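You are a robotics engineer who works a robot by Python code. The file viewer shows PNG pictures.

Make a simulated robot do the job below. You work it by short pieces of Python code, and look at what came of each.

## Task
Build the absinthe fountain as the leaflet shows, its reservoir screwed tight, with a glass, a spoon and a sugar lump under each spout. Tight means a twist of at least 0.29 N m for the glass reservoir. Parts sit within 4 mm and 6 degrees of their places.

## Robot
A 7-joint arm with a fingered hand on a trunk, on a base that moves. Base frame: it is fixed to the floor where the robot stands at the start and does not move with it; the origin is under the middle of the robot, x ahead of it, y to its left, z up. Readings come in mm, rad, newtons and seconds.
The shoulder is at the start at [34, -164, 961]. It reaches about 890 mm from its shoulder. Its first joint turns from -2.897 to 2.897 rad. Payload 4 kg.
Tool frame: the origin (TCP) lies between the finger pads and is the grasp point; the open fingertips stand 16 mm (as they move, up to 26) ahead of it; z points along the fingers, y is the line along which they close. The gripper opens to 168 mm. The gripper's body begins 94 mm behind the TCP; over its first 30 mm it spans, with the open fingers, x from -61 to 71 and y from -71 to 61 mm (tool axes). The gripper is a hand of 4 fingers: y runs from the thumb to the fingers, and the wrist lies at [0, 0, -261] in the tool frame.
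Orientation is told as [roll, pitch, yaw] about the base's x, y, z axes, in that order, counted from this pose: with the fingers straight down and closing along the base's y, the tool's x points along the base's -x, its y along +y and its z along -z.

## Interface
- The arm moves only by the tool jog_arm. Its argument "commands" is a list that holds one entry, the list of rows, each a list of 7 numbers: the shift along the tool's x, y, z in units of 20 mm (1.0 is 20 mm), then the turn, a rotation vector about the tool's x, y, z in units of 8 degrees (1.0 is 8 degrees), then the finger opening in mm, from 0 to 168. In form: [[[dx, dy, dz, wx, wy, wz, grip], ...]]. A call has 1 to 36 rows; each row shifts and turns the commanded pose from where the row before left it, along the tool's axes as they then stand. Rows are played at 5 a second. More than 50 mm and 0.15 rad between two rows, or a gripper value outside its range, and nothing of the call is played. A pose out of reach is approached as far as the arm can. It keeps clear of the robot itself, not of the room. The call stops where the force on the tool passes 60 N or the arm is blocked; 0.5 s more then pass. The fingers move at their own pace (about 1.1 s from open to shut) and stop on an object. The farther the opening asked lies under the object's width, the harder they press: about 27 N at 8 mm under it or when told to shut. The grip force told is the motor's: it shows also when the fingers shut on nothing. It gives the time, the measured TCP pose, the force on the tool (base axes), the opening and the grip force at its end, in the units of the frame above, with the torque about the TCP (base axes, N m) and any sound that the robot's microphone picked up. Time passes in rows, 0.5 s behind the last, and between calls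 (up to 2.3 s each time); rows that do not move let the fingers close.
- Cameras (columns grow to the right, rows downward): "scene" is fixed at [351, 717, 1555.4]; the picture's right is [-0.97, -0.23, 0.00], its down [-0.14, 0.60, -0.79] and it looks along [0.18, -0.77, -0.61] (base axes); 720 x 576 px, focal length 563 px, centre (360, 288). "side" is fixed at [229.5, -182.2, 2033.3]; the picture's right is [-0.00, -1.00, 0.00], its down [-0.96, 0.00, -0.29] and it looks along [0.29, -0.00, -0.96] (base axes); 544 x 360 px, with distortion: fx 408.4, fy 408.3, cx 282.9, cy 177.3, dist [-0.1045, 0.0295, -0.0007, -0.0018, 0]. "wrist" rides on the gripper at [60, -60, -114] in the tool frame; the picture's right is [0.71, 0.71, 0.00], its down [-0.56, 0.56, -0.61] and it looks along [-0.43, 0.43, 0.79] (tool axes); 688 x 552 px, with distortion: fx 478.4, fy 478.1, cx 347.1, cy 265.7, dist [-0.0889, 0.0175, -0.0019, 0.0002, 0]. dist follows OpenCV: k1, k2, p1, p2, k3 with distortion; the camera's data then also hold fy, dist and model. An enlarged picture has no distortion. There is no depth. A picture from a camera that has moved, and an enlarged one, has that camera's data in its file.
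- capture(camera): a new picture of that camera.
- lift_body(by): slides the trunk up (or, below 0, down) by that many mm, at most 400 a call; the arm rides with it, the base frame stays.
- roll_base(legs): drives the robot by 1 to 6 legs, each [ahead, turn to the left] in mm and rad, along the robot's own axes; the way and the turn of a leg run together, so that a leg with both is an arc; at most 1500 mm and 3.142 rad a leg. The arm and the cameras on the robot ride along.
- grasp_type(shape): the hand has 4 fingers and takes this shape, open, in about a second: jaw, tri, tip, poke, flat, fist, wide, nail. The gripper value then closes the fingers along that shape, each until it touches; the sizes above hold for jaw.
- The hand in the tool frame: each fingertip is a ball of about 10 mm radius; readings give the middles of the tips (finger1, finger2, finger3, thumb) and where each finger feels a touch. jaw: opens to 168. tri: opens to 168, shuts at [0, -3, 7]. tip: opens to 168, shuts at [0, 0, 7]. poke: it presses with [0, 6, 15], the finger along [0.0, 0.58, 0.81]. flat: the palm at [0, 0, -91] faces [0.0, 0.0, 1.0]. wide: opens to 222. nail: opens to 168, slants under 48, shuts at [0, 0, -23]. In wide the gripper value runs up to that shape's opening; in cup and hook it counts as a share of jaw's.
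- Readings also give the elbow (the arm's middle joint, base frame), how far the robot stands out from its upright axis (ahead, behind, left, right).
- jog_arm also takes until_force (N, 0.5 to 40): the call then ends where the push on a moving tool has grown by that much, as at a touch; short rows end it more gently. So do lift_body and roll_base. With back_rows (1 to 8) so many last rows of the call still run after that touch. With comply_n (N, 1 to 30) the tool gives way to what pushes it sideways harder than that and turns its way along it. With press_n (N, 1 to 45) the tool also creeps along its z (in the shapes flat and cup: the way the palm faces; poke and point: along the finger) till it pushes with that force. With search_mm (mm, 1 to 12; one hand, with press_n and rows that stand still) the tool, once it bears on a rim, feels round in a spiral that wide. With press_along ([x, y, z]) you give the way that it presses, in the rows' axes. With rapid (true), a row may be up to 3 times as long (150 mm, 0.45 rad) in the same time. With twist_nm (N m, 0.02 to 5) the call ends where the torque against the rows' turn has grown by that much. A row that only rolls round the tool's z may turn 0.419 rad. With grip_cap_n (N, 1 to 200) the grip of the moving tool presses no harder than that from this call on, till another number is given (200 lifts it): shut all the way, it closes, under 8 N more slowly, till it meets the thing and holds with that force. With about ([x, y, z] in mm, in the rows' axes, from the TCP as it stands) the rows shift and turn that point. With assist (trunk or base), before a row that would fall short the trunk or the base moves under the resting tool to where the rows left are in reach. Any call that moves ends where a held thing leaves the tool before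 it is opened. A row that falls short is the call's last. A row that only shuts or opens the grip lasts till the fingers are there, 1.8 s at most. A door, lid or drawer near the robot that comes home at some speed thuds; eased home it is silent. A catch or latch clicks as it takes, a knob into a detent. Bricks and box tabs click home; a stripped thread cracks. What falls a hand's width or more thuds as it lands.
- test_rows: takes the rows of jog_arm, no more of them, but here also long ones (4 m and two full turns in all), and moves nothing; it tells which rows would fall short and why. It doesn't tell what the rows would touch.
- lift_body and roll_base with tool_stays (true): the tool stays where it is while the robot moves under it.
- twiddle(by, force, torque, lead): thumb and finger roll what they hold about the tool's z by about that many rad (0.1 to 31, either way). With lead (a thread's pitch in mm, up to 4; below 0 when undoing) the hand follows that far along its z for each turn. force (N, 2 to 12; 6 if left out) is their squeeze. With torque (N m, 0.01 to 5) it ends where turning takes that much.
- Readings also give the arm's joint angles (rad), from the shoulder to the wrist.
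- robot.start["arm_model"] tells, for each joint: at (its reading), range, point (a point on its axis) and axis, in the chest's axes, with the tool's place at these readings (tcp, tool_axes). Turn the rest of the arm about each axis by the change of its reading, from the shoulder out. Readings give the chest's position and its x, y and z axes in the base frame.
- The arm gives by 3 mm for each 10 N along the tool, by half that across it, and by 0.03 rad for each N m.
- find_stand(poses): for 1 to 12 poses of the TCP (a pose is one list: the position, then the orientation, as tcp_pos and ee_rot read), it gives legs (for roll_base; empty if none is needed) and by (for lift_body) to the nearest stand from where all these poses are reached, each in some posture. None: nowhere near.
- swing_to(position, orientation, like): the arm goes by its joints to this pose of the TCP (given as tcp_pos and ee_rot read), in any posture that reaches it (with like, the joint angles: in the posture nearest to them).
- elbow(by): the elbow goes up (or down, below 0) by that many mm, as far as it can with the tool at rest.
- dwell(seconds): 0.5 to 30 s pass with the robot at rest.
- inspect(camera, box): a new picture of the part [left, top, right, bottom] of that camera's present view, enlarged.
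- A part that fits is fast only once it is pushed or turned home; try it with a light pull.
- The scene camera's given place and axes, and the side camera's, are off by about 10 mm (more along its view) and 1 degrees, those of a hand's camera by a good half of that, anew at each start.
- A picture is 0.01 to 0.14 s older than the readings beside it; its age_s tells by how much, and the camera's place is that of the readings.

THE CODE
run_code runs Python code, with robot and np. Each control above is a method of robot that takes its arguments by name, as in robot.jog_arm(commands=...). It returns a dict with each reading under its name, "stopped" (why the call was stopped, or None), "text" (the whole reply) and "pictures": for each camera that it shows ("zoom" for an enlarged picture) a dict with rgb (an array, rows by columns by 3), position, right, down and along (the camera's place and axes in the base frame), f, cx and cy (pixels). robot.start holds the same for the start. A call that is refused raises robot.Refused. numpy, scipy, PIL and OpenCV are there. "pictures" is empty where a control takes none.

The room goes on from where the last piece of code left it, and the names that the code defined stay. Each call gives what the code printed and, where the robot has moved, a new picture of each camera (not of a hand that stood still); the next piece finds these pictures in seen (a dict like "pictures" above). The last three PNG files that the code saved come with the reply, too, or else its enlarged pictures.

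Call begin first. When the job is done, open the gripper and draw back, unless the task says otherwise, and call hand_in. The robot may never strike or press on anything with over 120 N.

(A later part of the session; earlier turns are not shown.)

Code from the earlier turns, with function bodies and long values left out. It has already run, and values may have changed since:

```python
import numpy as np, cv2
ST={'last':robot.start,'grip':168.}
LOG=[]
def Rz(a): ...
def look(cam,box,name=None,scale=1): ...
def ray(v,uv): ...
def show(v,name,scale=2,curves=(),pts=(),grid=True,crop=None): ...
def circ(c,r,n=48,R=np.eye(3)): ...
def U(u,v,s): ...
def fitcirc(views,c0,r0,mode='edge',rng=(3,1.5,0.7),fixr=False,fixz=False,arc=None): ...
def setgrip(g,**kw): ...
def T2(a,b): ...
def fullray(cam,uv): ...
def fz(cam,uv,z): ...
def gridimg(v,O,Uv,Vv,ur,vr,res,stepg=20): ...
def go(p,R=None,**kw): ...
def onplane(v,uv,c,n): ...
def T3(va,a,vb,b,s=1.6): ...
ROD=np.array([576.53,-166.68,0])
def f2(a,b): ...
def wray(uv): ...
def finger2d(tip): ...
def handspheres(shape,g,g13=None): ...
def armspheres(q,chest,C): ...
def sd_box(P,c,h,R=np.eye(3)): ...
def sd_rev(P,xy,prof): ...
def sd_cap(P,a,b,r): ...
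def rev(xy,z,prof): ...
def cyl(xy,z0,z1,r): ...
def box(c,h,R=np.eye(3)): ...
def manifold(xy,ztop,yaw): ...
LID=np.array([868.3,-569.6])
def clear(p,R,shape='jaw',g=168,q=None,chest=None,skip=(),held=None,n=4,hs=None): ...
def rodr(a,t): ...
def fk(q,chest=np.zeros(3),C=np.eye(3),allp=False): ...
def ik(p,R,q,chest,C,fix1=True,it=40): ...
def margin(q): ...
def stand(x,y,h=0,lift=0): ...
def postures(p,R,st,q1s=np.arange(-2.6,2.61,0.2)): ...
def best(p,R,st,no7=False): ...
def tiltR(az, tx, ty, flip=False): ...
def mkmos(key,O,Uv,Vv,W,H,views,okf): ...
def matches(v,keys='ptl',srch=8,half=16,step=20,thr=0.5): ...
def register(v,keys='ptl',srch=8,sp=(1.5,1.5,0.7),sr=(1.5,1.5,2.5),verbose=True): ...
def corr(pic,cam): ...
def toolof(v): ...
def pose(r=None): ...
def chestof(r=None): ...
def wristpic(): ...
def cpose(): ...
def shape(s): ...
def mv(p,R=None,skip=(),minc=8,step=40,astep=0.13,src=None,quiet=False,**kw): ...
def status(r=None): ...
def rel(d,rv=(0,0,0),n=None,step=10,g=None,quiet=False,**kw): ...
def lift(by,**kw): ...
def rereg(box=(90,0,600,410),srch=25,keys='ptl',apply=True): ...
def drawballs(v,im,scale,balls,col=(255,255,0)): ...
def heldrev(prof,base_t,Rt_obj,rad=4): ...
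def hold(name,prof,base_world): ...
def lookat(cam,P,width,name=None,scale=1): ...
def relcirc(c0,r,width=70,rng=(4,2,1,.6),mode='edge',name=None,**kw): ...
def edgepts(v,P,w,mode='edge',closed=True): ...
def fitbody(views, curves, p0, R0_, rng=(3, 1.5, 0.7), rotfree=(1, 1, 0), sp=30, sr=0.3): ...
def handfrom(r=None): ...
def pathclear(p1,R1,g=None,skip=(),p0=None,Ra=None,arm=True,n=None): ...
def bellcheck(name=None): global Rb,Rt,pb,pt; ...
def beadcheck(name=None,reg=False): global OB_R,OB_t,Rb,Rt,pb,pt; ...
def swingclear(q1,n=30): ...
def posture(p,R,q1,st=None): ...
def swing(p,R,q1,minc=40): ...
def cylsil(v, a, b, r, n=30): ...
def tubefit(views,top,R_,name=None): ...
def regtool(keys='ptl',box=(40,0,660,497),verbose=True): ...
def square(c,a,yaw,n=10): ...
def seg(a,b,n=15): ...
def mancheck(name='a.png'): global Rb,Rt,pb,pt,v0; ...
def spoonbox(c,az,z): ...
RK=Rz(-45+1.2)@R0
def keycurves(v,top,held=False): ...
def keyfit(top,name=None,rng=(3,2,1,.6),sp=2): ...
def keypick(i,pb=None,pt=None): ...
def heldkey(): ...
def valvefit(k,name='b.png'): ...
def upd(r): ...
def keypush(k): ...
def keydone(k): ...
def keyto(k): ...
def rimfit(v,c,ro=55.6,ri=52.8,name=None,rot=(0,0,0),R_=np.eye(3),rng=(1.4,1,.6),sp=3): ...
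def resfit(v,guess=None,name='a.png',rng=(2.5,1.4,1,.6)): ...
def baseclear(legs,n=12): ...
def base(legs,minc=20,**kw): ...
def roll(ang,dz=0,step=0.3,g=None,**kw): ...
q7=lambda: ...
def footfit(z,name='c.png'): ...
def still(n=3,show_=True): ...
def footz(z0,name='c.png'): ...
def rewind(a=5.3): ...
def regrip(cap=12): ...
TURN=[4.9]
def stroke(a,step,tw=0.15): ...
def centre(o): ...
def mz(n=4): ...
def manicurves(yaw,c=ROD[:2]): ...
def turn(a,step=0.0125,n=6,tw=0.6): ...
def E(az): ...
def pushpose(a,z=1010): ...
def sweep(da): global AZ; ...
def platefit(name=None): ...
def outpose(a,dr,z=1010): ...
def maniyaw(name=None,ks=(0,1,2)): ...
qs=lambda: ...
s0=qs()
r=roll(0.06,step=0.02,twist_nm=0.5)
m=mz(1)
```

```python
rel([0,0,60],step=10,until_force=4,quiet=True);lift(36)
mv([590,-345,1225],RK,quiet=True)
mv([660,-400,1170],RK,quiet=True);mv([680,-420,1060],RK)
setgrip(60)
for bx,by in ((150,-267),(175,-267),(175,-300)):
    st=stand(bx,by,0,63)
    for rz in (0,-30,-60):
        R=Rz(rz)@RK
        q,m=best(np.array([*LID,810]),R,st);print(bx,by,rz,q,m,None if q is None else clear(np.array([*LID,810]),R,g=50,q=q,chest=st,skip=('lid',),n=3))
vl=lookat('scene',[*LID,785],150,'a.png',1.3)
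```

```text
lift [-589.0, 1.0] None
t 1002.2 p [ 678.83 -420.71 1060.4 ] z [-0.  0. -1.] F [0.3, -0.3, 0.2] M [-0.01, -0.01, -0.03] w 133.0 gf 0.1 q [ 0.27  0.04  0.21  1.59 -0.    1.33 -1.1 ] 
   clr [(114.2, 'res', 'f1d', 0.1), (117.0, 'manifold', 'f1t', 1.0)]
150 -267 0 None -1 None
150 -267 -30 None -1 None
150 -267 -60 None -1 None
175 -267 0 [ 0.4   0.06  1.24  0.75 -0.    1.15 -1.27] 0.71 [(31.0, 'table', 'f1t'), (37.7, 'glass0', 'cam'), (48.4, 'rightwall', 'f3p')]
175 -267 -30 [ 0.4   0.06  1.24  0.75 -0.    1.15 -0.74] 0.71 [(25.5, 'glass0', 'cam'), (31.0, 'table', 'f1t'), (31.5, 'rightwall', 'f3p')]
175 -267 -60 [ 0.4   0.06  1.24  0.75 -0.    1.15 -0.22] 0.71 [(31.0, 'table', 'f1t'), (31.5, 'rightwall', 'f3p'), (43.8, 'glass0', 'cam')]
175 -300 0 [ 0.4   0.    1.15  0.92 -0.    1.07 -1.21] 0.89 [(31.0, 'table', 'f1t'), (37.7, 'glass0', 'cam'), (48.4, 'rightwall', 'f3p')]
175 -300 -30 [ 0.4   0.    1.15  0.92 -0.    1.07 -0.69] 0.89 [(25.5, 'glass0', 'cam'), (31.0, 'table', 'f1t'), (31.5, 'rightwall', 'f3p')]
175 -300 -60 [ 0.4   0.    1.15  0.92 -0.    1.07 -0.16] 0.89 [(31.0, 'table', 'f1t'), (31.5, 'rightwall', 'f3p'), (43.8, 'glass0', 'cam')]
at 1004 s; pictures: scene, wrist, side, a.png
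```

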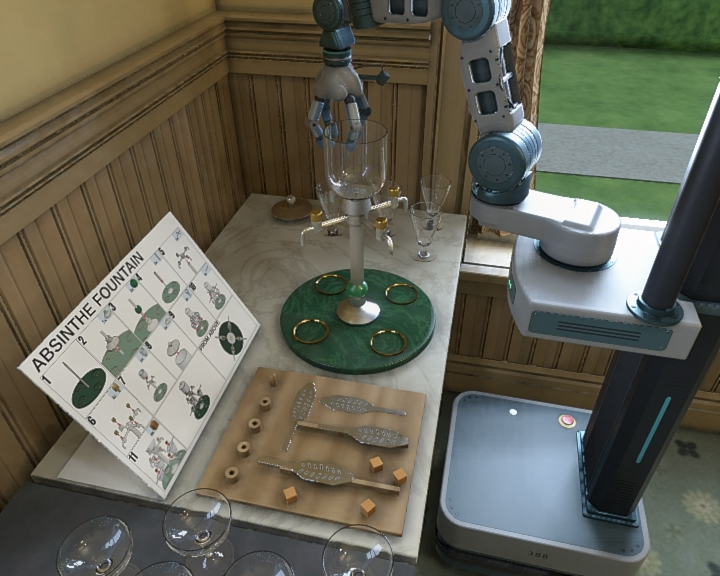

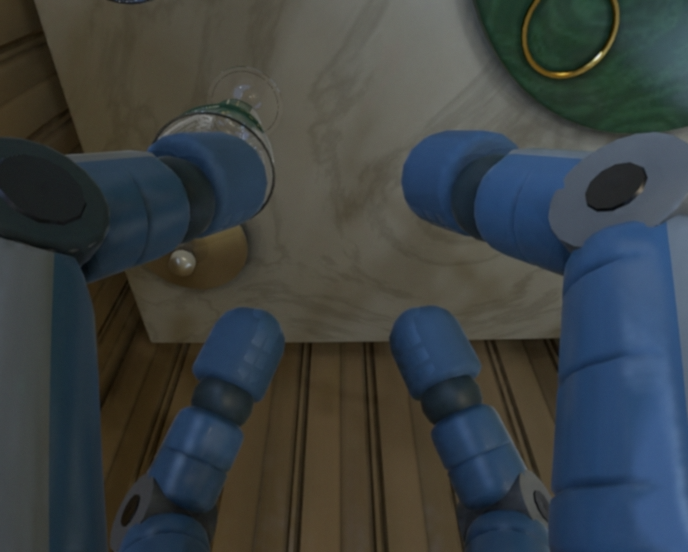

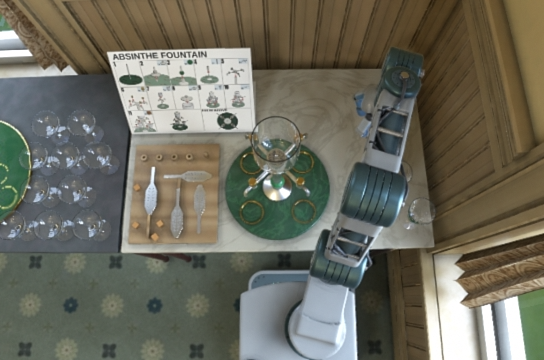

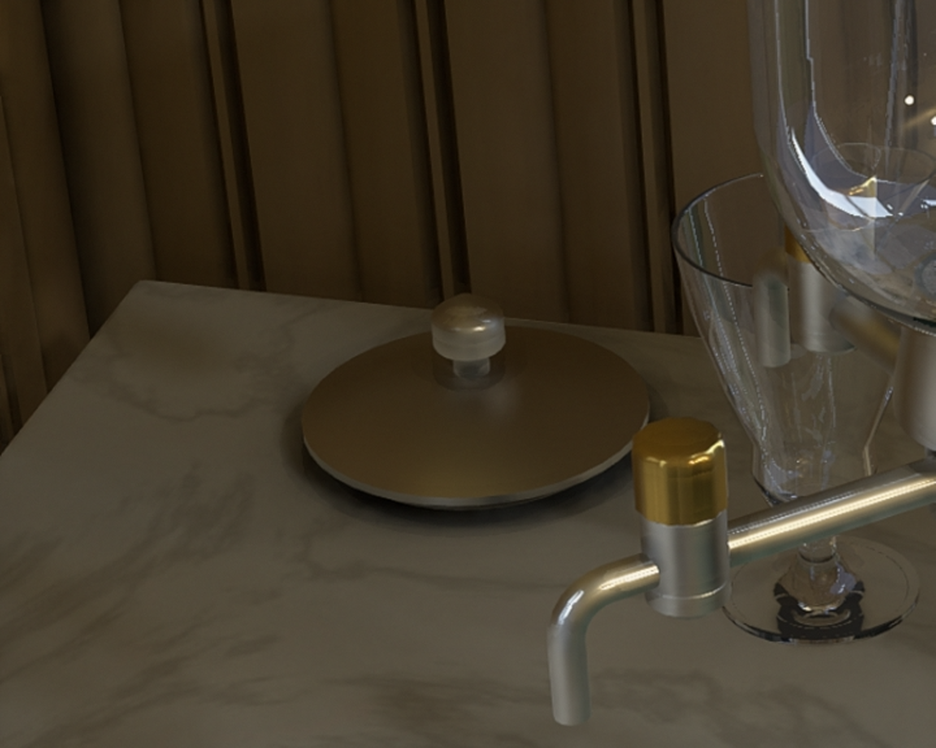

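```python
base([[80,0]]);v=rereg(box=(150,0,600,360))
RL=Rz(5)@RK
mv([830,-540,960],RL)
v1=lookat('wrist',[*LID,790],190)
mv([*LID,880],RL)
v2=lookat('wrist',[*LID,790],170)
show(v1,'a.png',1.3,[circ([*LID,774],58,60),circ([*LID,808],12,24)])
show(v2,'b.png',1.3,[circ([*LID,774],58,60),circ([*LID,808],12,24)])
```

```text
baseclear ([(51.2, 'manifold', 'link1'), (62.6, 'vkey2', 'shoulder'), (88.1, 'glass2', 'link1')], array([ 179.4 , -265.16, 1104.2 ]), np.float64(0.400541126094264))
base [182.5, -267.3, 0.002] None [646.0, 261.0, 267.0, 267.0]
reg [0.72 0.3  0.05 0.26 0.31 0.95] {'t': (67, 78)} med 0.19
WC yaw mrad 1.1 shift at rod [-0.27  1.8   0.  ]
t 1006.6 p [ 830.06 -538.71  960.8 ] z [-0. -0. -1.] F [-0.3, 0.7, 0.2] M [-0.04, -0.01, 0.02] w 59.5 gf 0.1 q [ 0.41  0.04  0.73  1.16  0.01  1.25 -1.35] 
   clr [(52.0, 'manifold', 'link1', 0.07), (58.5, 'glass0', 'f1t', 1.0)]
t 1007.8 p [ 868.09 -569.07  877.9 ] z [-0.  0. -1.] F [0.1, -0.3, -0.6] M [-0.01, -0.01, 0.0] w 59.5 gf 0.0 q [ 0.43  0.04  1.09  0.8  -0.01  1.25 -1.34] 
   clr [(42.7, 'rightwall', 'thp', 1.0), (46.0, 'glass0', 'f1t', 0.5)]
at 1008 s; pictures: scene, wrist, side, a.png, b.png
```

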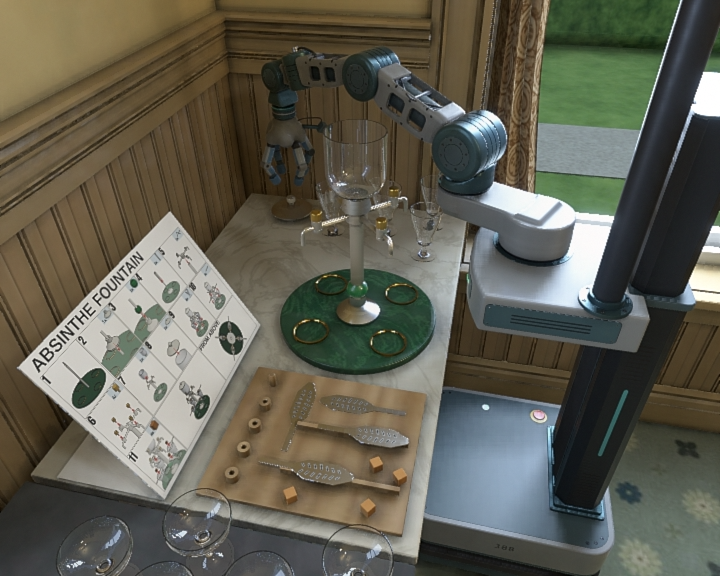

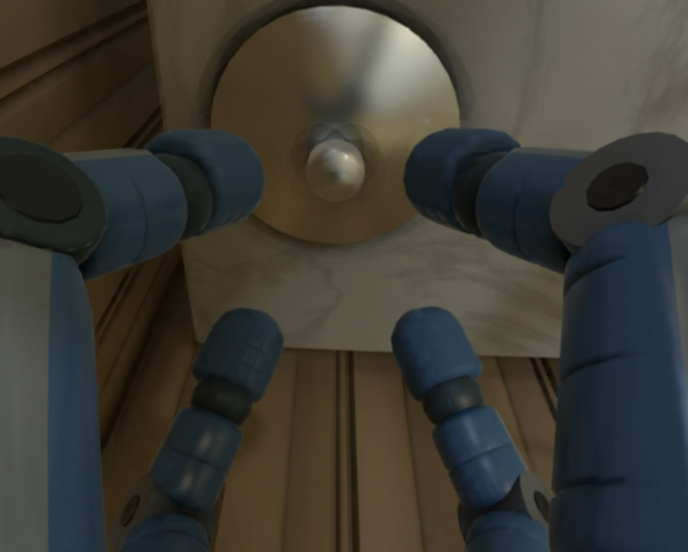

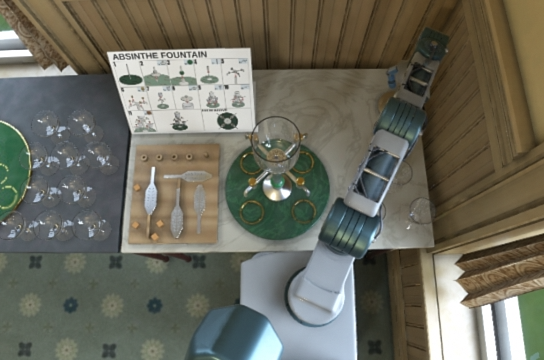

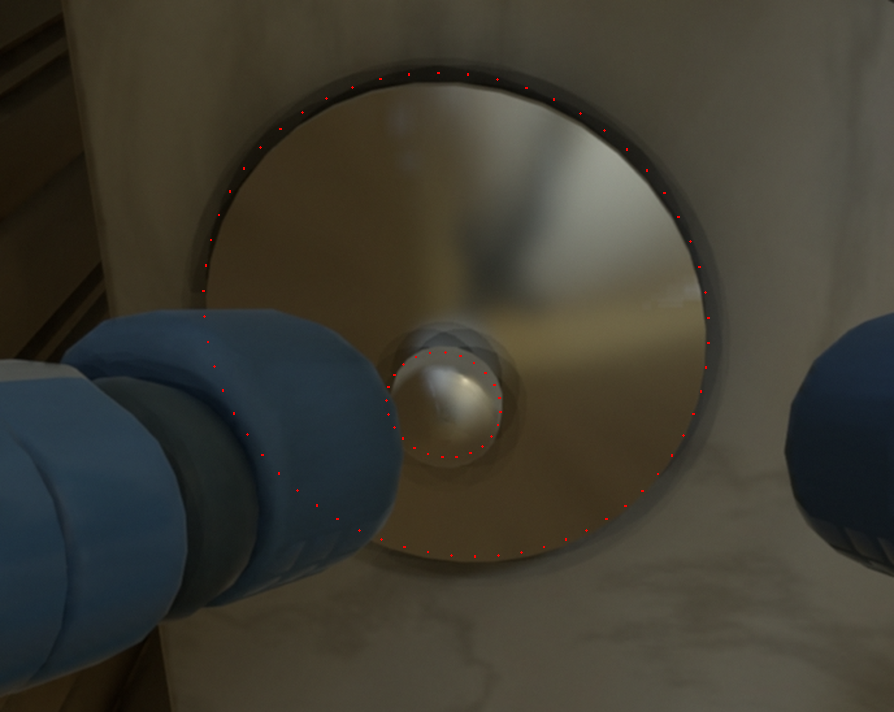

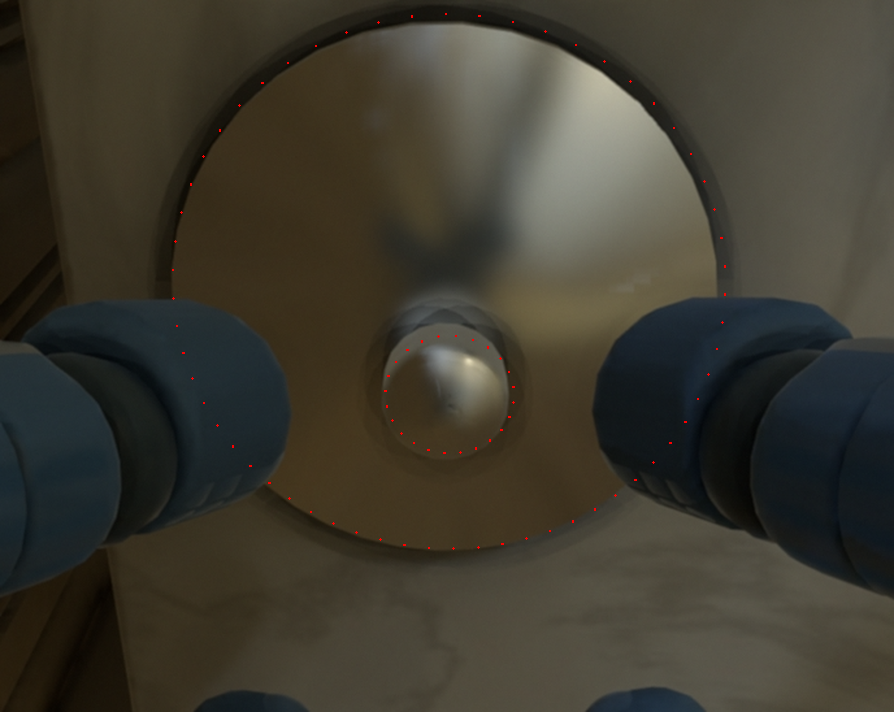

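```python
f2=fitcirc([v2],[LID[0]+1,LID[1]-.5,773],57.3,'edge',rng=(2,1,.6),fixz=True);pt,Rt=toolof(v2);print(f2,pt,Rt[:,2]*1000)
f1=fitcirc([v1],[LID[0]+1,LID[1]-.5,773],57.3,'edge',rng=(2,1,.6),fixz=True);print(f1)
c=f2[0][:2]
for nm,uv in (('rim top front',(476,496)),('rim bottom front',(476,504)),('plug bottom front',(476,512)),('knob bottom front',(469,361)),('neck bottom front',(472,377)),('knob top',(468,293))):
    o,d=vl['p'],ray(vl,U(*uv,1.3));d=d[-1] if isinstance(d,tuple) else d
    h=d[:2]/np.linalg.norm(d[:2]);out=[]
    for r_ in (0,6,12,51,57.3):
        s=((c-o[:2])@h-r_)/np.linalg.norm(d[:2]);out.append(round(o[2]+s*d[2],1))
    print(nm,out)
show(vl,'a.png',3,[circ([*c,773],57.3,60),circ([*c,808],12,24),circ([*c,797],12,24),circ([*c,762],51,40)],crop=(200,200,540,420))
```

```text
(array([ 869.59, -570.56,  773.  ]), np.float64(57.78397766919665), np.float64(0.10595889406565914)) [ 866.97 -570.08  879.46] [    0.64     1.82 -1000.  ]
(array([ 870.5 , -569.71,  773.  ]), np.float64(57.8962800429735), np.float64(0.13042729872486997))
rim top front [np.float64(738.9), np.float64(742.4), np.float64(745.9), np.float64(768.8), np.float64(772.4)]
rim bottom front [np.float64(735.8), np.float64(739.3), np.float64(742.8), np.float64(765.8), np.float64(769.5)]
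plug bottom front [np.float64(732.7), np.float64(736.2), np.float64(739.8), np.float64(762.8), np.float64(766.5)]
knob bottom front [np.float64(790.4), np.float64(793.7), np.float64(797.0), np.float64(818.4), np.float64(821.9)]
neck bottom front [np.float64(784.4), np.float64(787.7), np.float64(791.0), np.float64(812.6), np.float64(816.1)]
knob top [np.float64(815.6), np.float64(818.7), np.float64(821.9), np.float64(842.6), np.float64(846.0)]
at 1008 s; pictures: a.png
```

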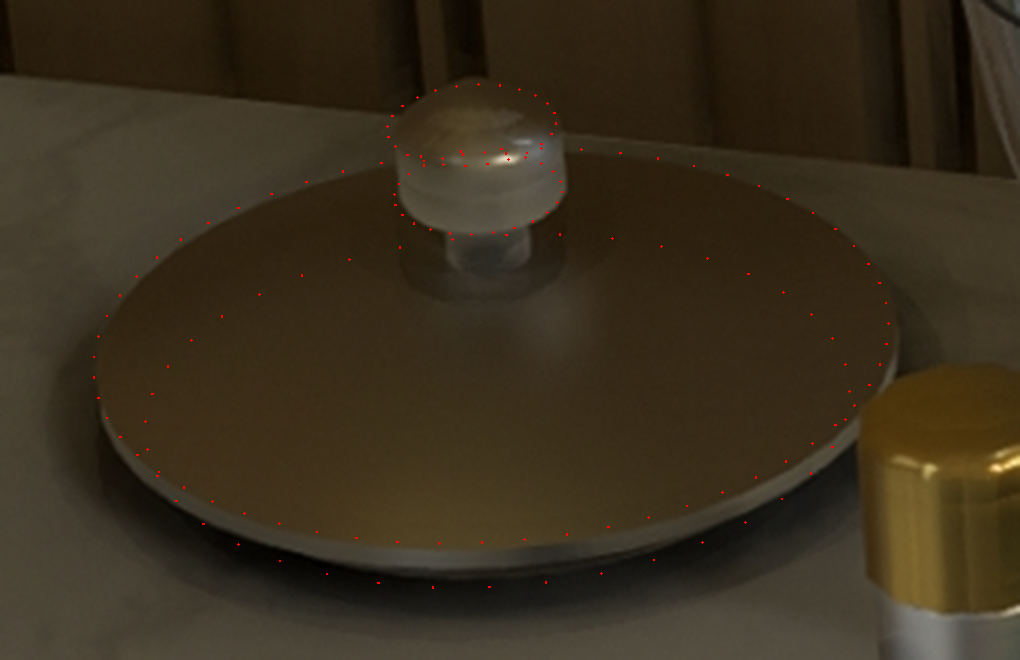

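```python
rel([c[0]-pt[0],c[1]-pt[1],-30],step=15,quiet=True);setgrip(46)
rel([0,0,808.5-(pt[2]-30)],step=6,until_force=3)
def lidfit(z=None,name='a.png',guess=None,rot=(1,1,0)):
    v=look('wrist',[90,0,590,400]);pt,Rt=toolof(v)
    a=np.radians(np.r_[np.linspace(-42,42,50)])+np.arctan2(*(v['p']-pt)[1::-1])
    C=[(np.c_[57.8*np.cos(a),57.8*np.sin(a),0*a-2],'edge',False)]
    b=np.radians(np.linspace(115,245,40))+np.arctan2(*(v['p']-pt)[1::-1]);C.append((np.c_[12*np.cos(b),12*np.sin(b),0*b+35],'edge',False))
    b=np.radians(np.linspace(165,195,16))+np.arctan2(*(v['p']-pt)[1::-1]);C.append((np.c_[57.8*np.cos(b),57.8*np.sin(b),0*b],'edge',False))
    p0=pt+Rt@[0,0,35.5] if guess is None else guess
    pb,Rb,e=fitbody([v],C,p0,np.eye(3),rng=(2.5,1.5,.8),rotfree=rot,sp=2,sr=.03)
    if name: show(v,name,1.3,[pb+x[0]@Rb.T for x in C])
    print('lid',pb,'axis',Rb[:,2]*1000,'tool',Rt.T@(pb-pt),'e %.2f'%e);return pb,Rb,pt,Rt
o=lidfit(rot=(0,0,0))
```

```text
t 1011.8 p [ 871.59 -571.06  807.6 ] z [ 0.  0. -1.] F [-0.8, 0.4, 0.0] M [0.04, 0.0, 0.01] w 45.9 gf 0.1 q [ 0.44  0.03  1.24  0.77 -0.01  1.13 -1.34] 
lid [ 870.6  -569.44  772.32] axis [   0.    0. 1000.] tool [ 1.04  0.31 34.78] e 0.11
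at 1012 s; pictures: scene, wrist, side, a.png
```

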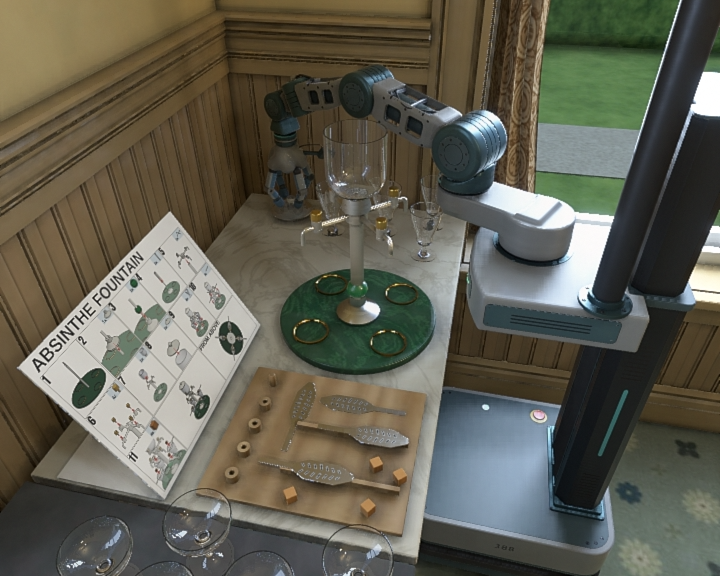

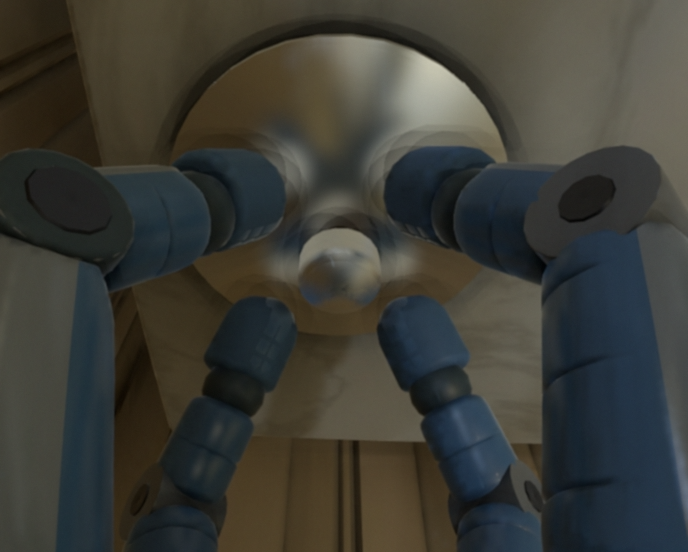

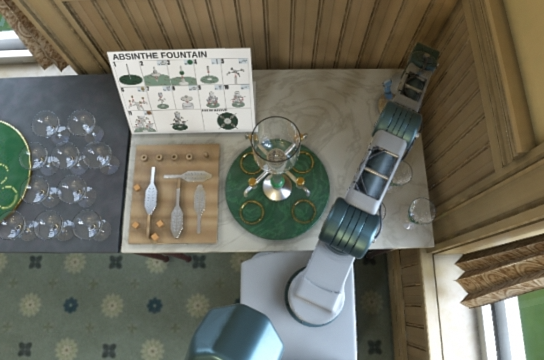

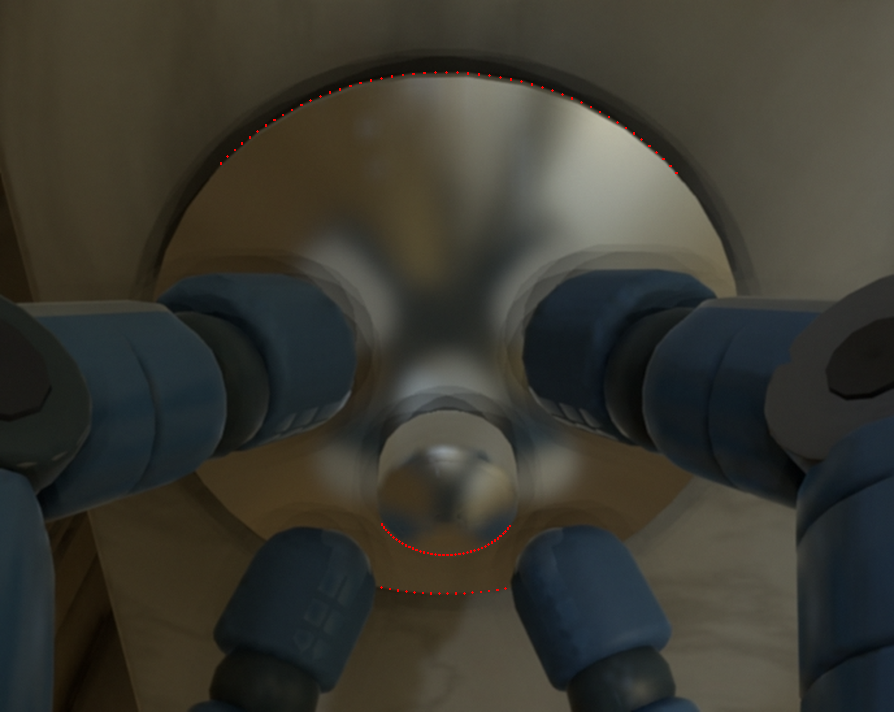

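```python
rel(o[3]@[1.2,0.2,0]+[0,0,0.7],n=1,quiet=True)
setgrip(0,grip_cap_n=5);setgrip(0,grip_cap_n=14);still(3)
rel([0,0,25],step=4,quiet=True);still(4)
o=lidfit()
P_LID=[(0,0),(50,0),(50,7.5),(58,7.5),(58,10.5),(6,26),(6,35),(12,35),(12,46),(0,53)]
p,R=pose();hold('lid',P_LID,p+R@[0,0,46])
```

```text
t 1016.2 p [ 869.79 -569.56  809.1 ] z [ 0.  0. -1.] F [0.29, 0.32, 0.56] M [0.01, -0.02, 0.05] w 19.4 gf 10.1 q [ 0.43  0.03  1.23  0.79 -0.01  1.13 -1.34] 
    touch : [[11.8, 1.4, 7.2], [-0.9, 13.6, 6.8], [-11.3, -0.3, 7.3], [0.6, -10.7, 6.3]]
t 1019.5 p [ 870.39 -570.36  833.6 ] z [ 0.  0. -1.] F [0.19, -0.04, -1.23] M [0.0, -0.01, -0.04] w 19.9 gf 14.0 q [ 0.43  0.03  1.18  0.8  -0.01  1.17 -1.34] 
    touch : [[12.1, 0.7, 7.1], [0.0, 12.9, 6.3], [-10.5, -0.6, 6.9], [1.1, -11.2, 6.4]]
lid [ 869.92 -569.85  798.47] axis [  2.64  30.3  999.54] tool [ 0.11  0.01 35.98] e 0.12
at 1019 s; pictures: scene, wrist, side, a.png
```

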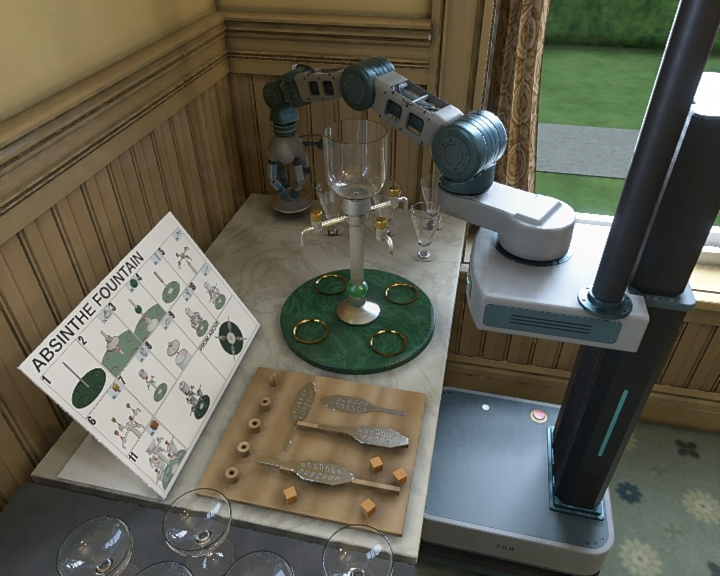

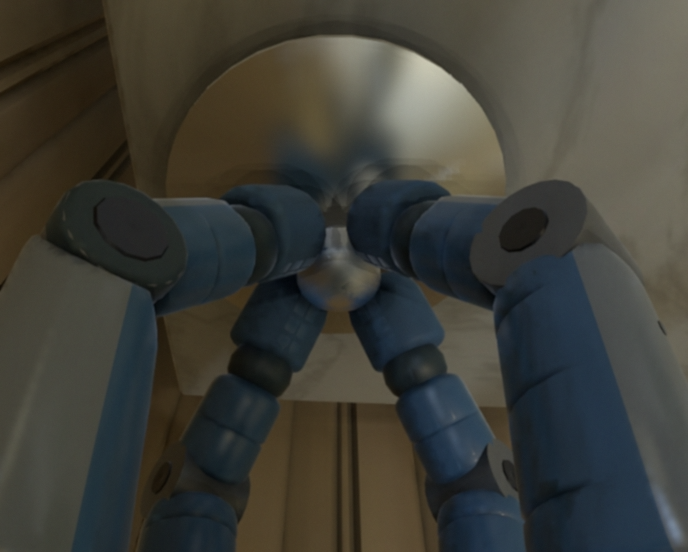

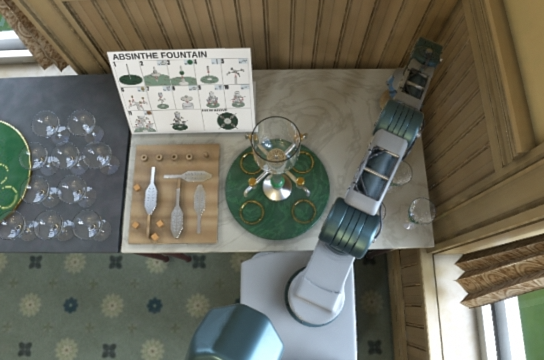

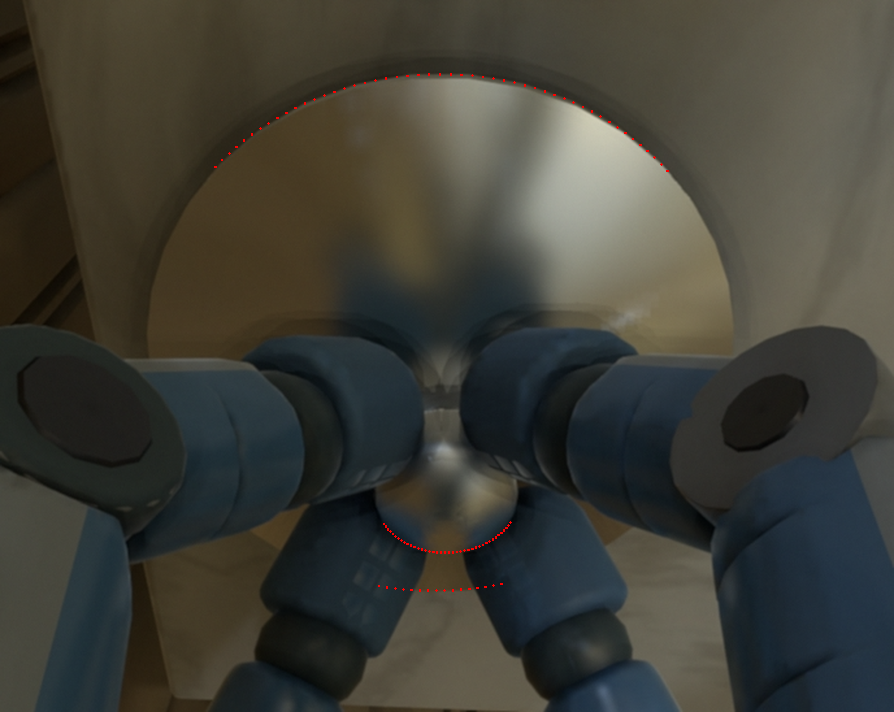

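```python
mv([860,-560,930],RL,step=25,quiet=True)
mv([770,-420,1060],RK,step=30,quiet=True)
base([[-70,0]]);status()
p=pose()[0]
mv([p[0]-30,p[1],1170],RK,step=30,quiet=True)
mv([590,-345,1242],RK,step=30)
mv([ROD[0]+40,ROD[1]-20,1242],RK,step=25)
o=lidfit()
vc=lookat('scene',[*ROD[:2],1200],220,'c.png',1.3)
```

```text
baseclear ([(57.2, 'manifold', 'link1'), (68.6, 'vkey2', 'shoulder'), (87.5, 'glass2', 'link1')], array([ 111.15, -267.98, 1104.73]), np.float64(0.43777428756109343))
base [113.3, -267.2, 0.005] None [649.0, 262.0, 267.0, 267.0]
t 1024.6 p [ 702.02 -421.06 1060.4 ] z [ 0. -0. -1.] F [0.2, 0.7, -1.1] M [0.0, -0.01, 0.0] w 18.7 gf 14.4 q [ 0.28  0.02  0.25  1.55  0.    1.34 -1.1 ] 
    touch : [[12.2, -0.4, 6.6], [-0.2, 12.2, 6.5], [-10.2, 0.0, 7.8], [-0.3, -11.6, 6.2]]
t 1027.5 p [ 590.14 -344.78 1241.2 ] z [-0.  0. -1.] F [-0.2, 0.8, -1.7] M [0.03, 0.01, 0.02] w 19.5 gf 13.8 q [ 0.2  -0.01 -0.12  1.34  0.    1.93 -0.99] 
    touch : [[11.5, -0.7, 7.1], [-0.2, 11.7, 7.0], [-11.4, -0.3, 6.9], [0.4, -10.5, 6.5]]
   clr [(67.3, 'res', 'held', 1.0), (108.3, 'manifold', 'link1', 1.0)]
t 1029.5 p [ 616.96 -187.95 1243.7 ] z [ 0.  0. -1.] F [0.2, 0.0, -1.3] M [-0.01, 0.0, 0.02] w 18.6 gf 14.0 q [-0.12 -0.07 -0.01  1.22  0.    1.94 -0.61] 
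    touch : [[11.2, -0.6, 7.1], [-0.1, 12.2, 7.1], [-10.9, -0.7, 6.7], [-0.3, -11.6, 6.2]]
   clr [(10.5, 'res', 'held', 0.5), (99.0, 'manifold', 'link1', 0.71)]
lid [ 616.55 -188.07 1206.59] axis [-19.33   9.46 999.77] tool [-0.57  0.8  36.76] e 0.11
at 1029 s; pictures: scene, wrist, side, a.png, c.png
```

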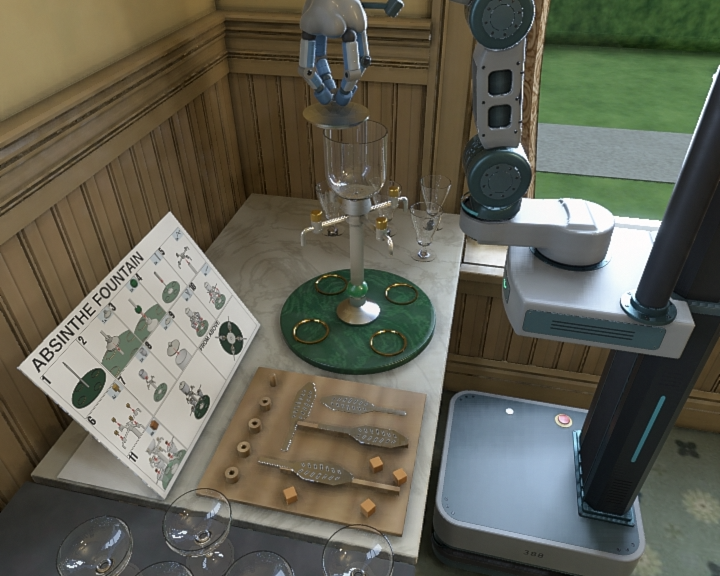

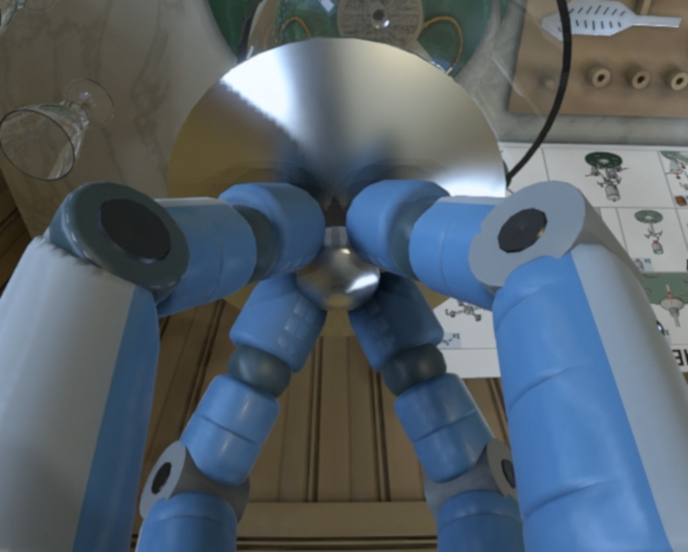

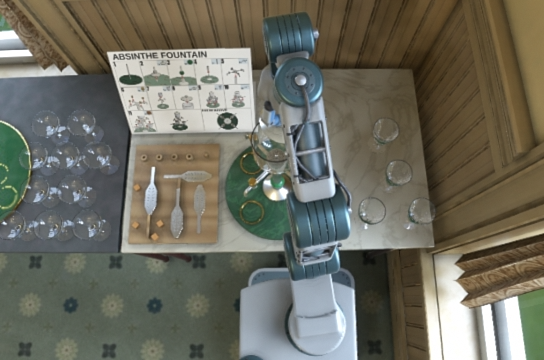

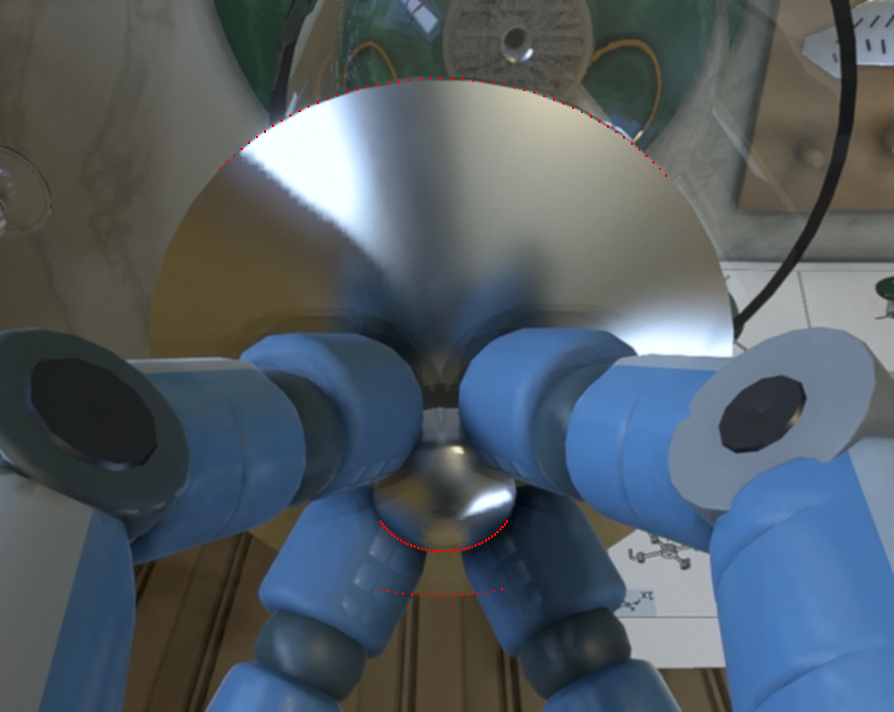

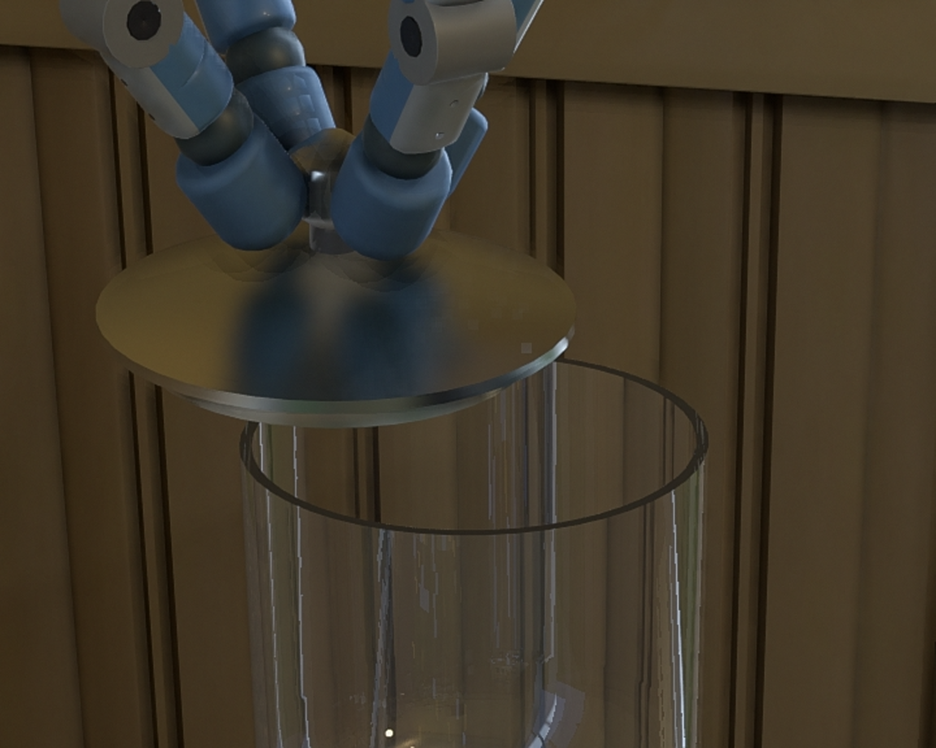

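```python
vw=look('wrist',[200,0,600,320]);pt,Rt=toolof(vw)
a1=np.radians(np.linspace(40,125,40));a2=np.radians(np.linspace(232,250,10))
arc=lambda a,r,z=0:np.c_[r*np.cos(a),r*np.sin(a),0*a+z]
C=[(arc(a1,55.7),'edge',False),(arc(a1,52.95),'edge',False),(arc(np.radians(np.linspace(-100,100,40)),23.3,-120.6),'edge',False)]
pb,_,e=fitbody([vw],C,[576.6,-166.5,1185.2],np.eye(3),rng=(1.4,1,.6),rotfree=(0,0,0),sp=1.5);print(pb,e,pt)
show(vw,'a.png',1.3,[pb+c[0] for c in C])
plug=pt+Rt@[-0.5,0.7,46.8];d=pb-plug;print(d)
assert np.linalg.norm(pb[:2]-ROD[:2])<3
rel([d[0],d[1],0],step=12,quiet=True);rel([0,0,d[2]+3],step=3)
vc=lookat('scene',[*ROD[:2],1200],170,'c.png',1.3)
```

```text
[ 576.9  -166.04 1185.53] 0.06387121676099819 [ 615.48 -188.31 1243.35]
[-39.56  22.03 -11.02]
t 1032.0 p [ 575.83 -165.1  1233.5 ] z [ 0.  0. -1.] F [0.4, 0.4, -1.8] M [-0.01, -0.01, 0.03] w 18.7 gf 13.9 q [-0.18 -0.09 -0.16  1.41  0.    1.89 -0.54] 
    touch : [[12.4, 0.1, 7.7], [0.3, 11.7, 7.0], [-11.6, 0.2, 6.7], [0.0, -10.7, 5.4]]
at 1032 s; pictures: scene, wrist, side, a.png, c.png
```

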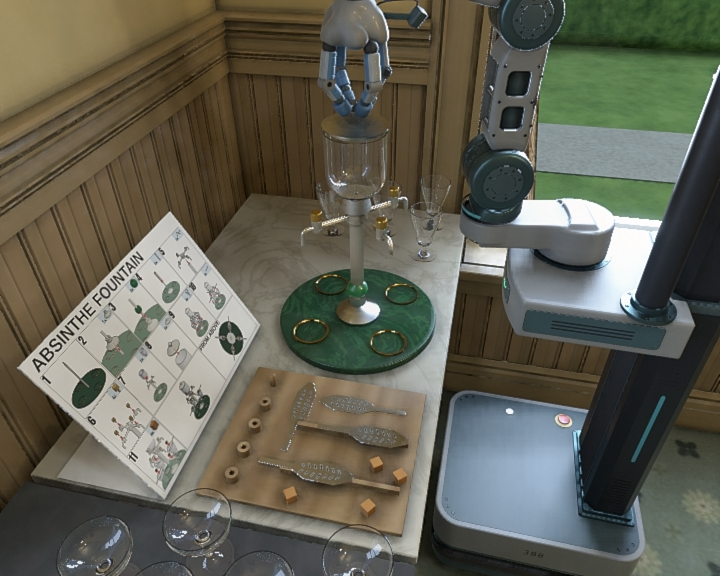

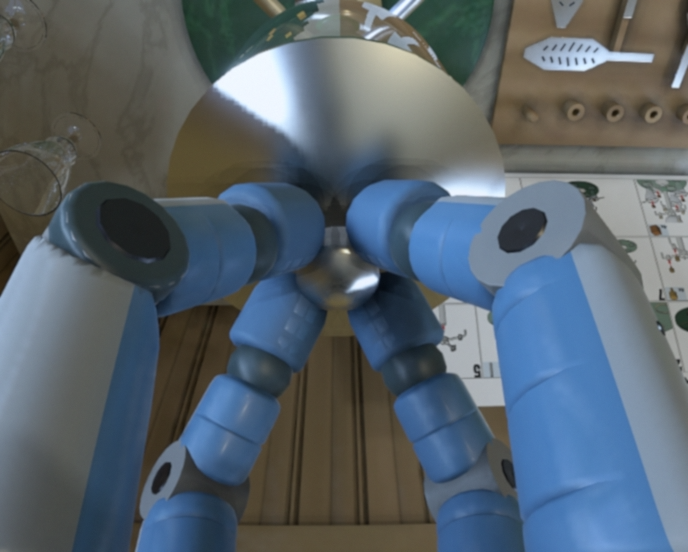

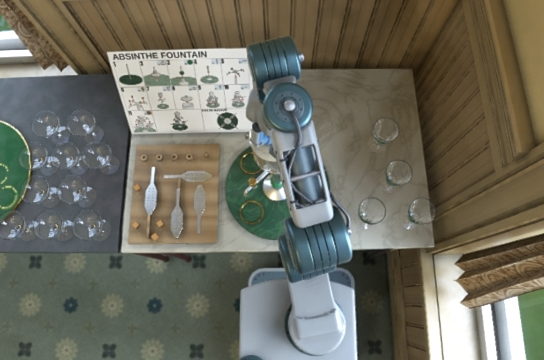

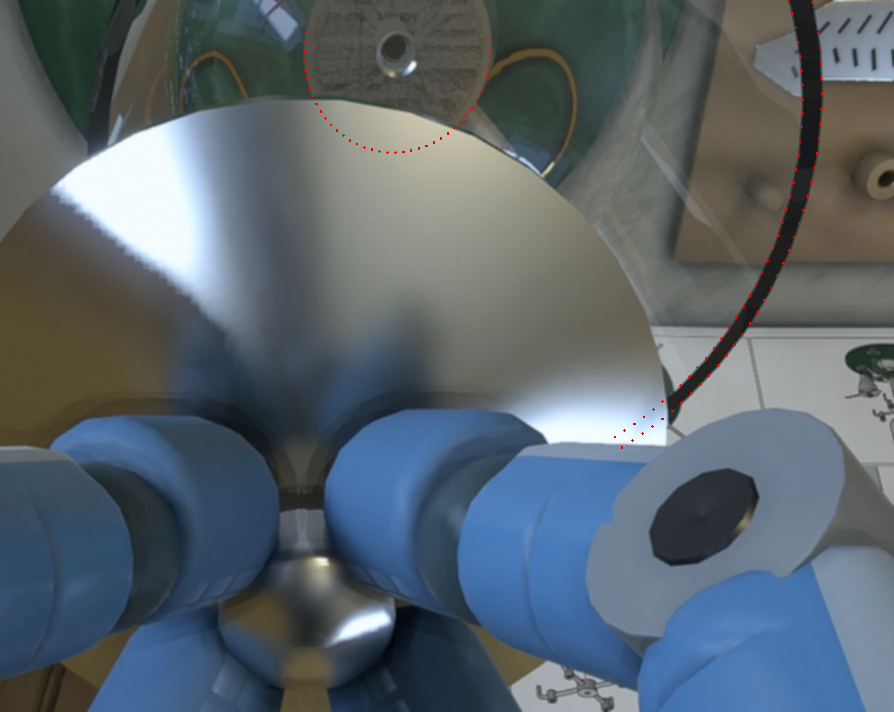

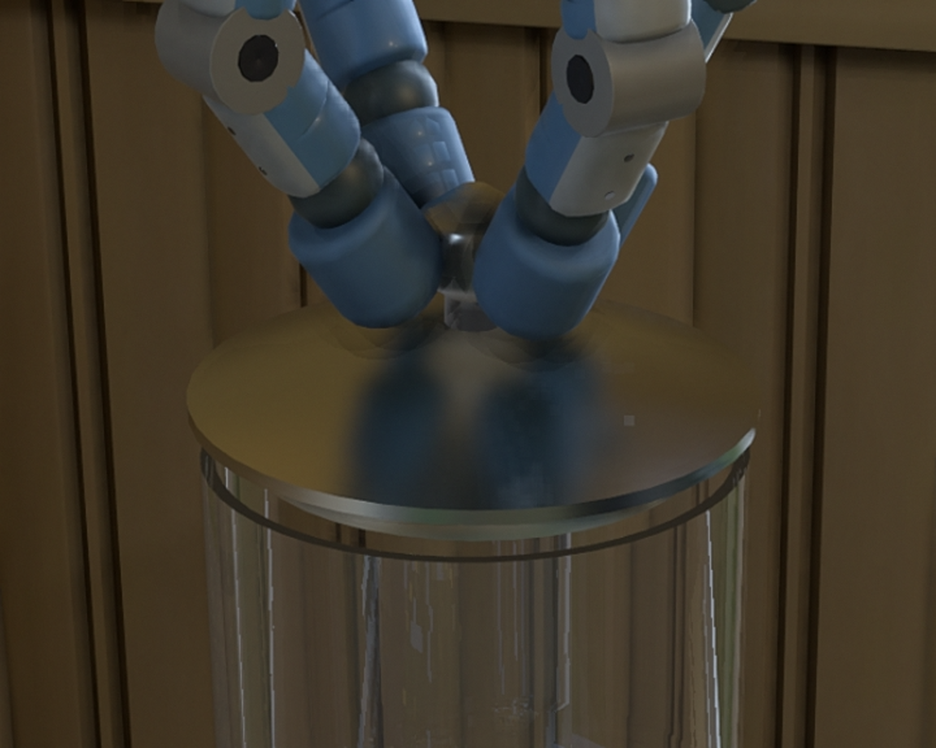

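```python
r=rel([0,0,-14],step=0.7,until_force=2.5);still(3)
vc=lookat('scene',[*ROD[:2],1195],170,'c.png',1.3)
```

```text
t 1035.7 p [ 576.93 -165.5  1225.6 ] z [ 0.  0. -1.] F [0.0, 0.6, 0.6] M [0.03, 0.06, -0.03] w 18.9 gf 13.8 q [-0.18 -0.1  -0.18  1.46  0.01  1.86 -0.54] STOP: stopped in row 16: the force on the tool changed by as much as was asked; the commanded pose now lies on the row's line, as far along as the tool got
    touch : [[11.9, -0.3, 6.5], [-0.3, 12.4, 7.2], [-11.3, 0.3, 6.2], [0.1, -11.1, 6.0]]
    stopped in row 16 : the force on the tool changed by as much as was asked; the commanded pose now lies on the row's line, as far along as the tool got
t 1036.9 p [ 576.93 -165.6  1225.6 ] z [ 0.  0. -1.] F [0.14, 0.2, 0.04] M [0.04, 0.01, 0.04] w 19.0 gf 14.5 q [-0.18 -0.1  -0.18  1.46  0.01  1.86 -0.54] 
    touch : [[12.2, -0.1, 6.8], [0.5, 12.2, 6.7], [-11.8, 0.9, 6.3], [0.8, -11.4, 5.6]]
at 1037 s; pictures: scene, wrist, side, c.png
```

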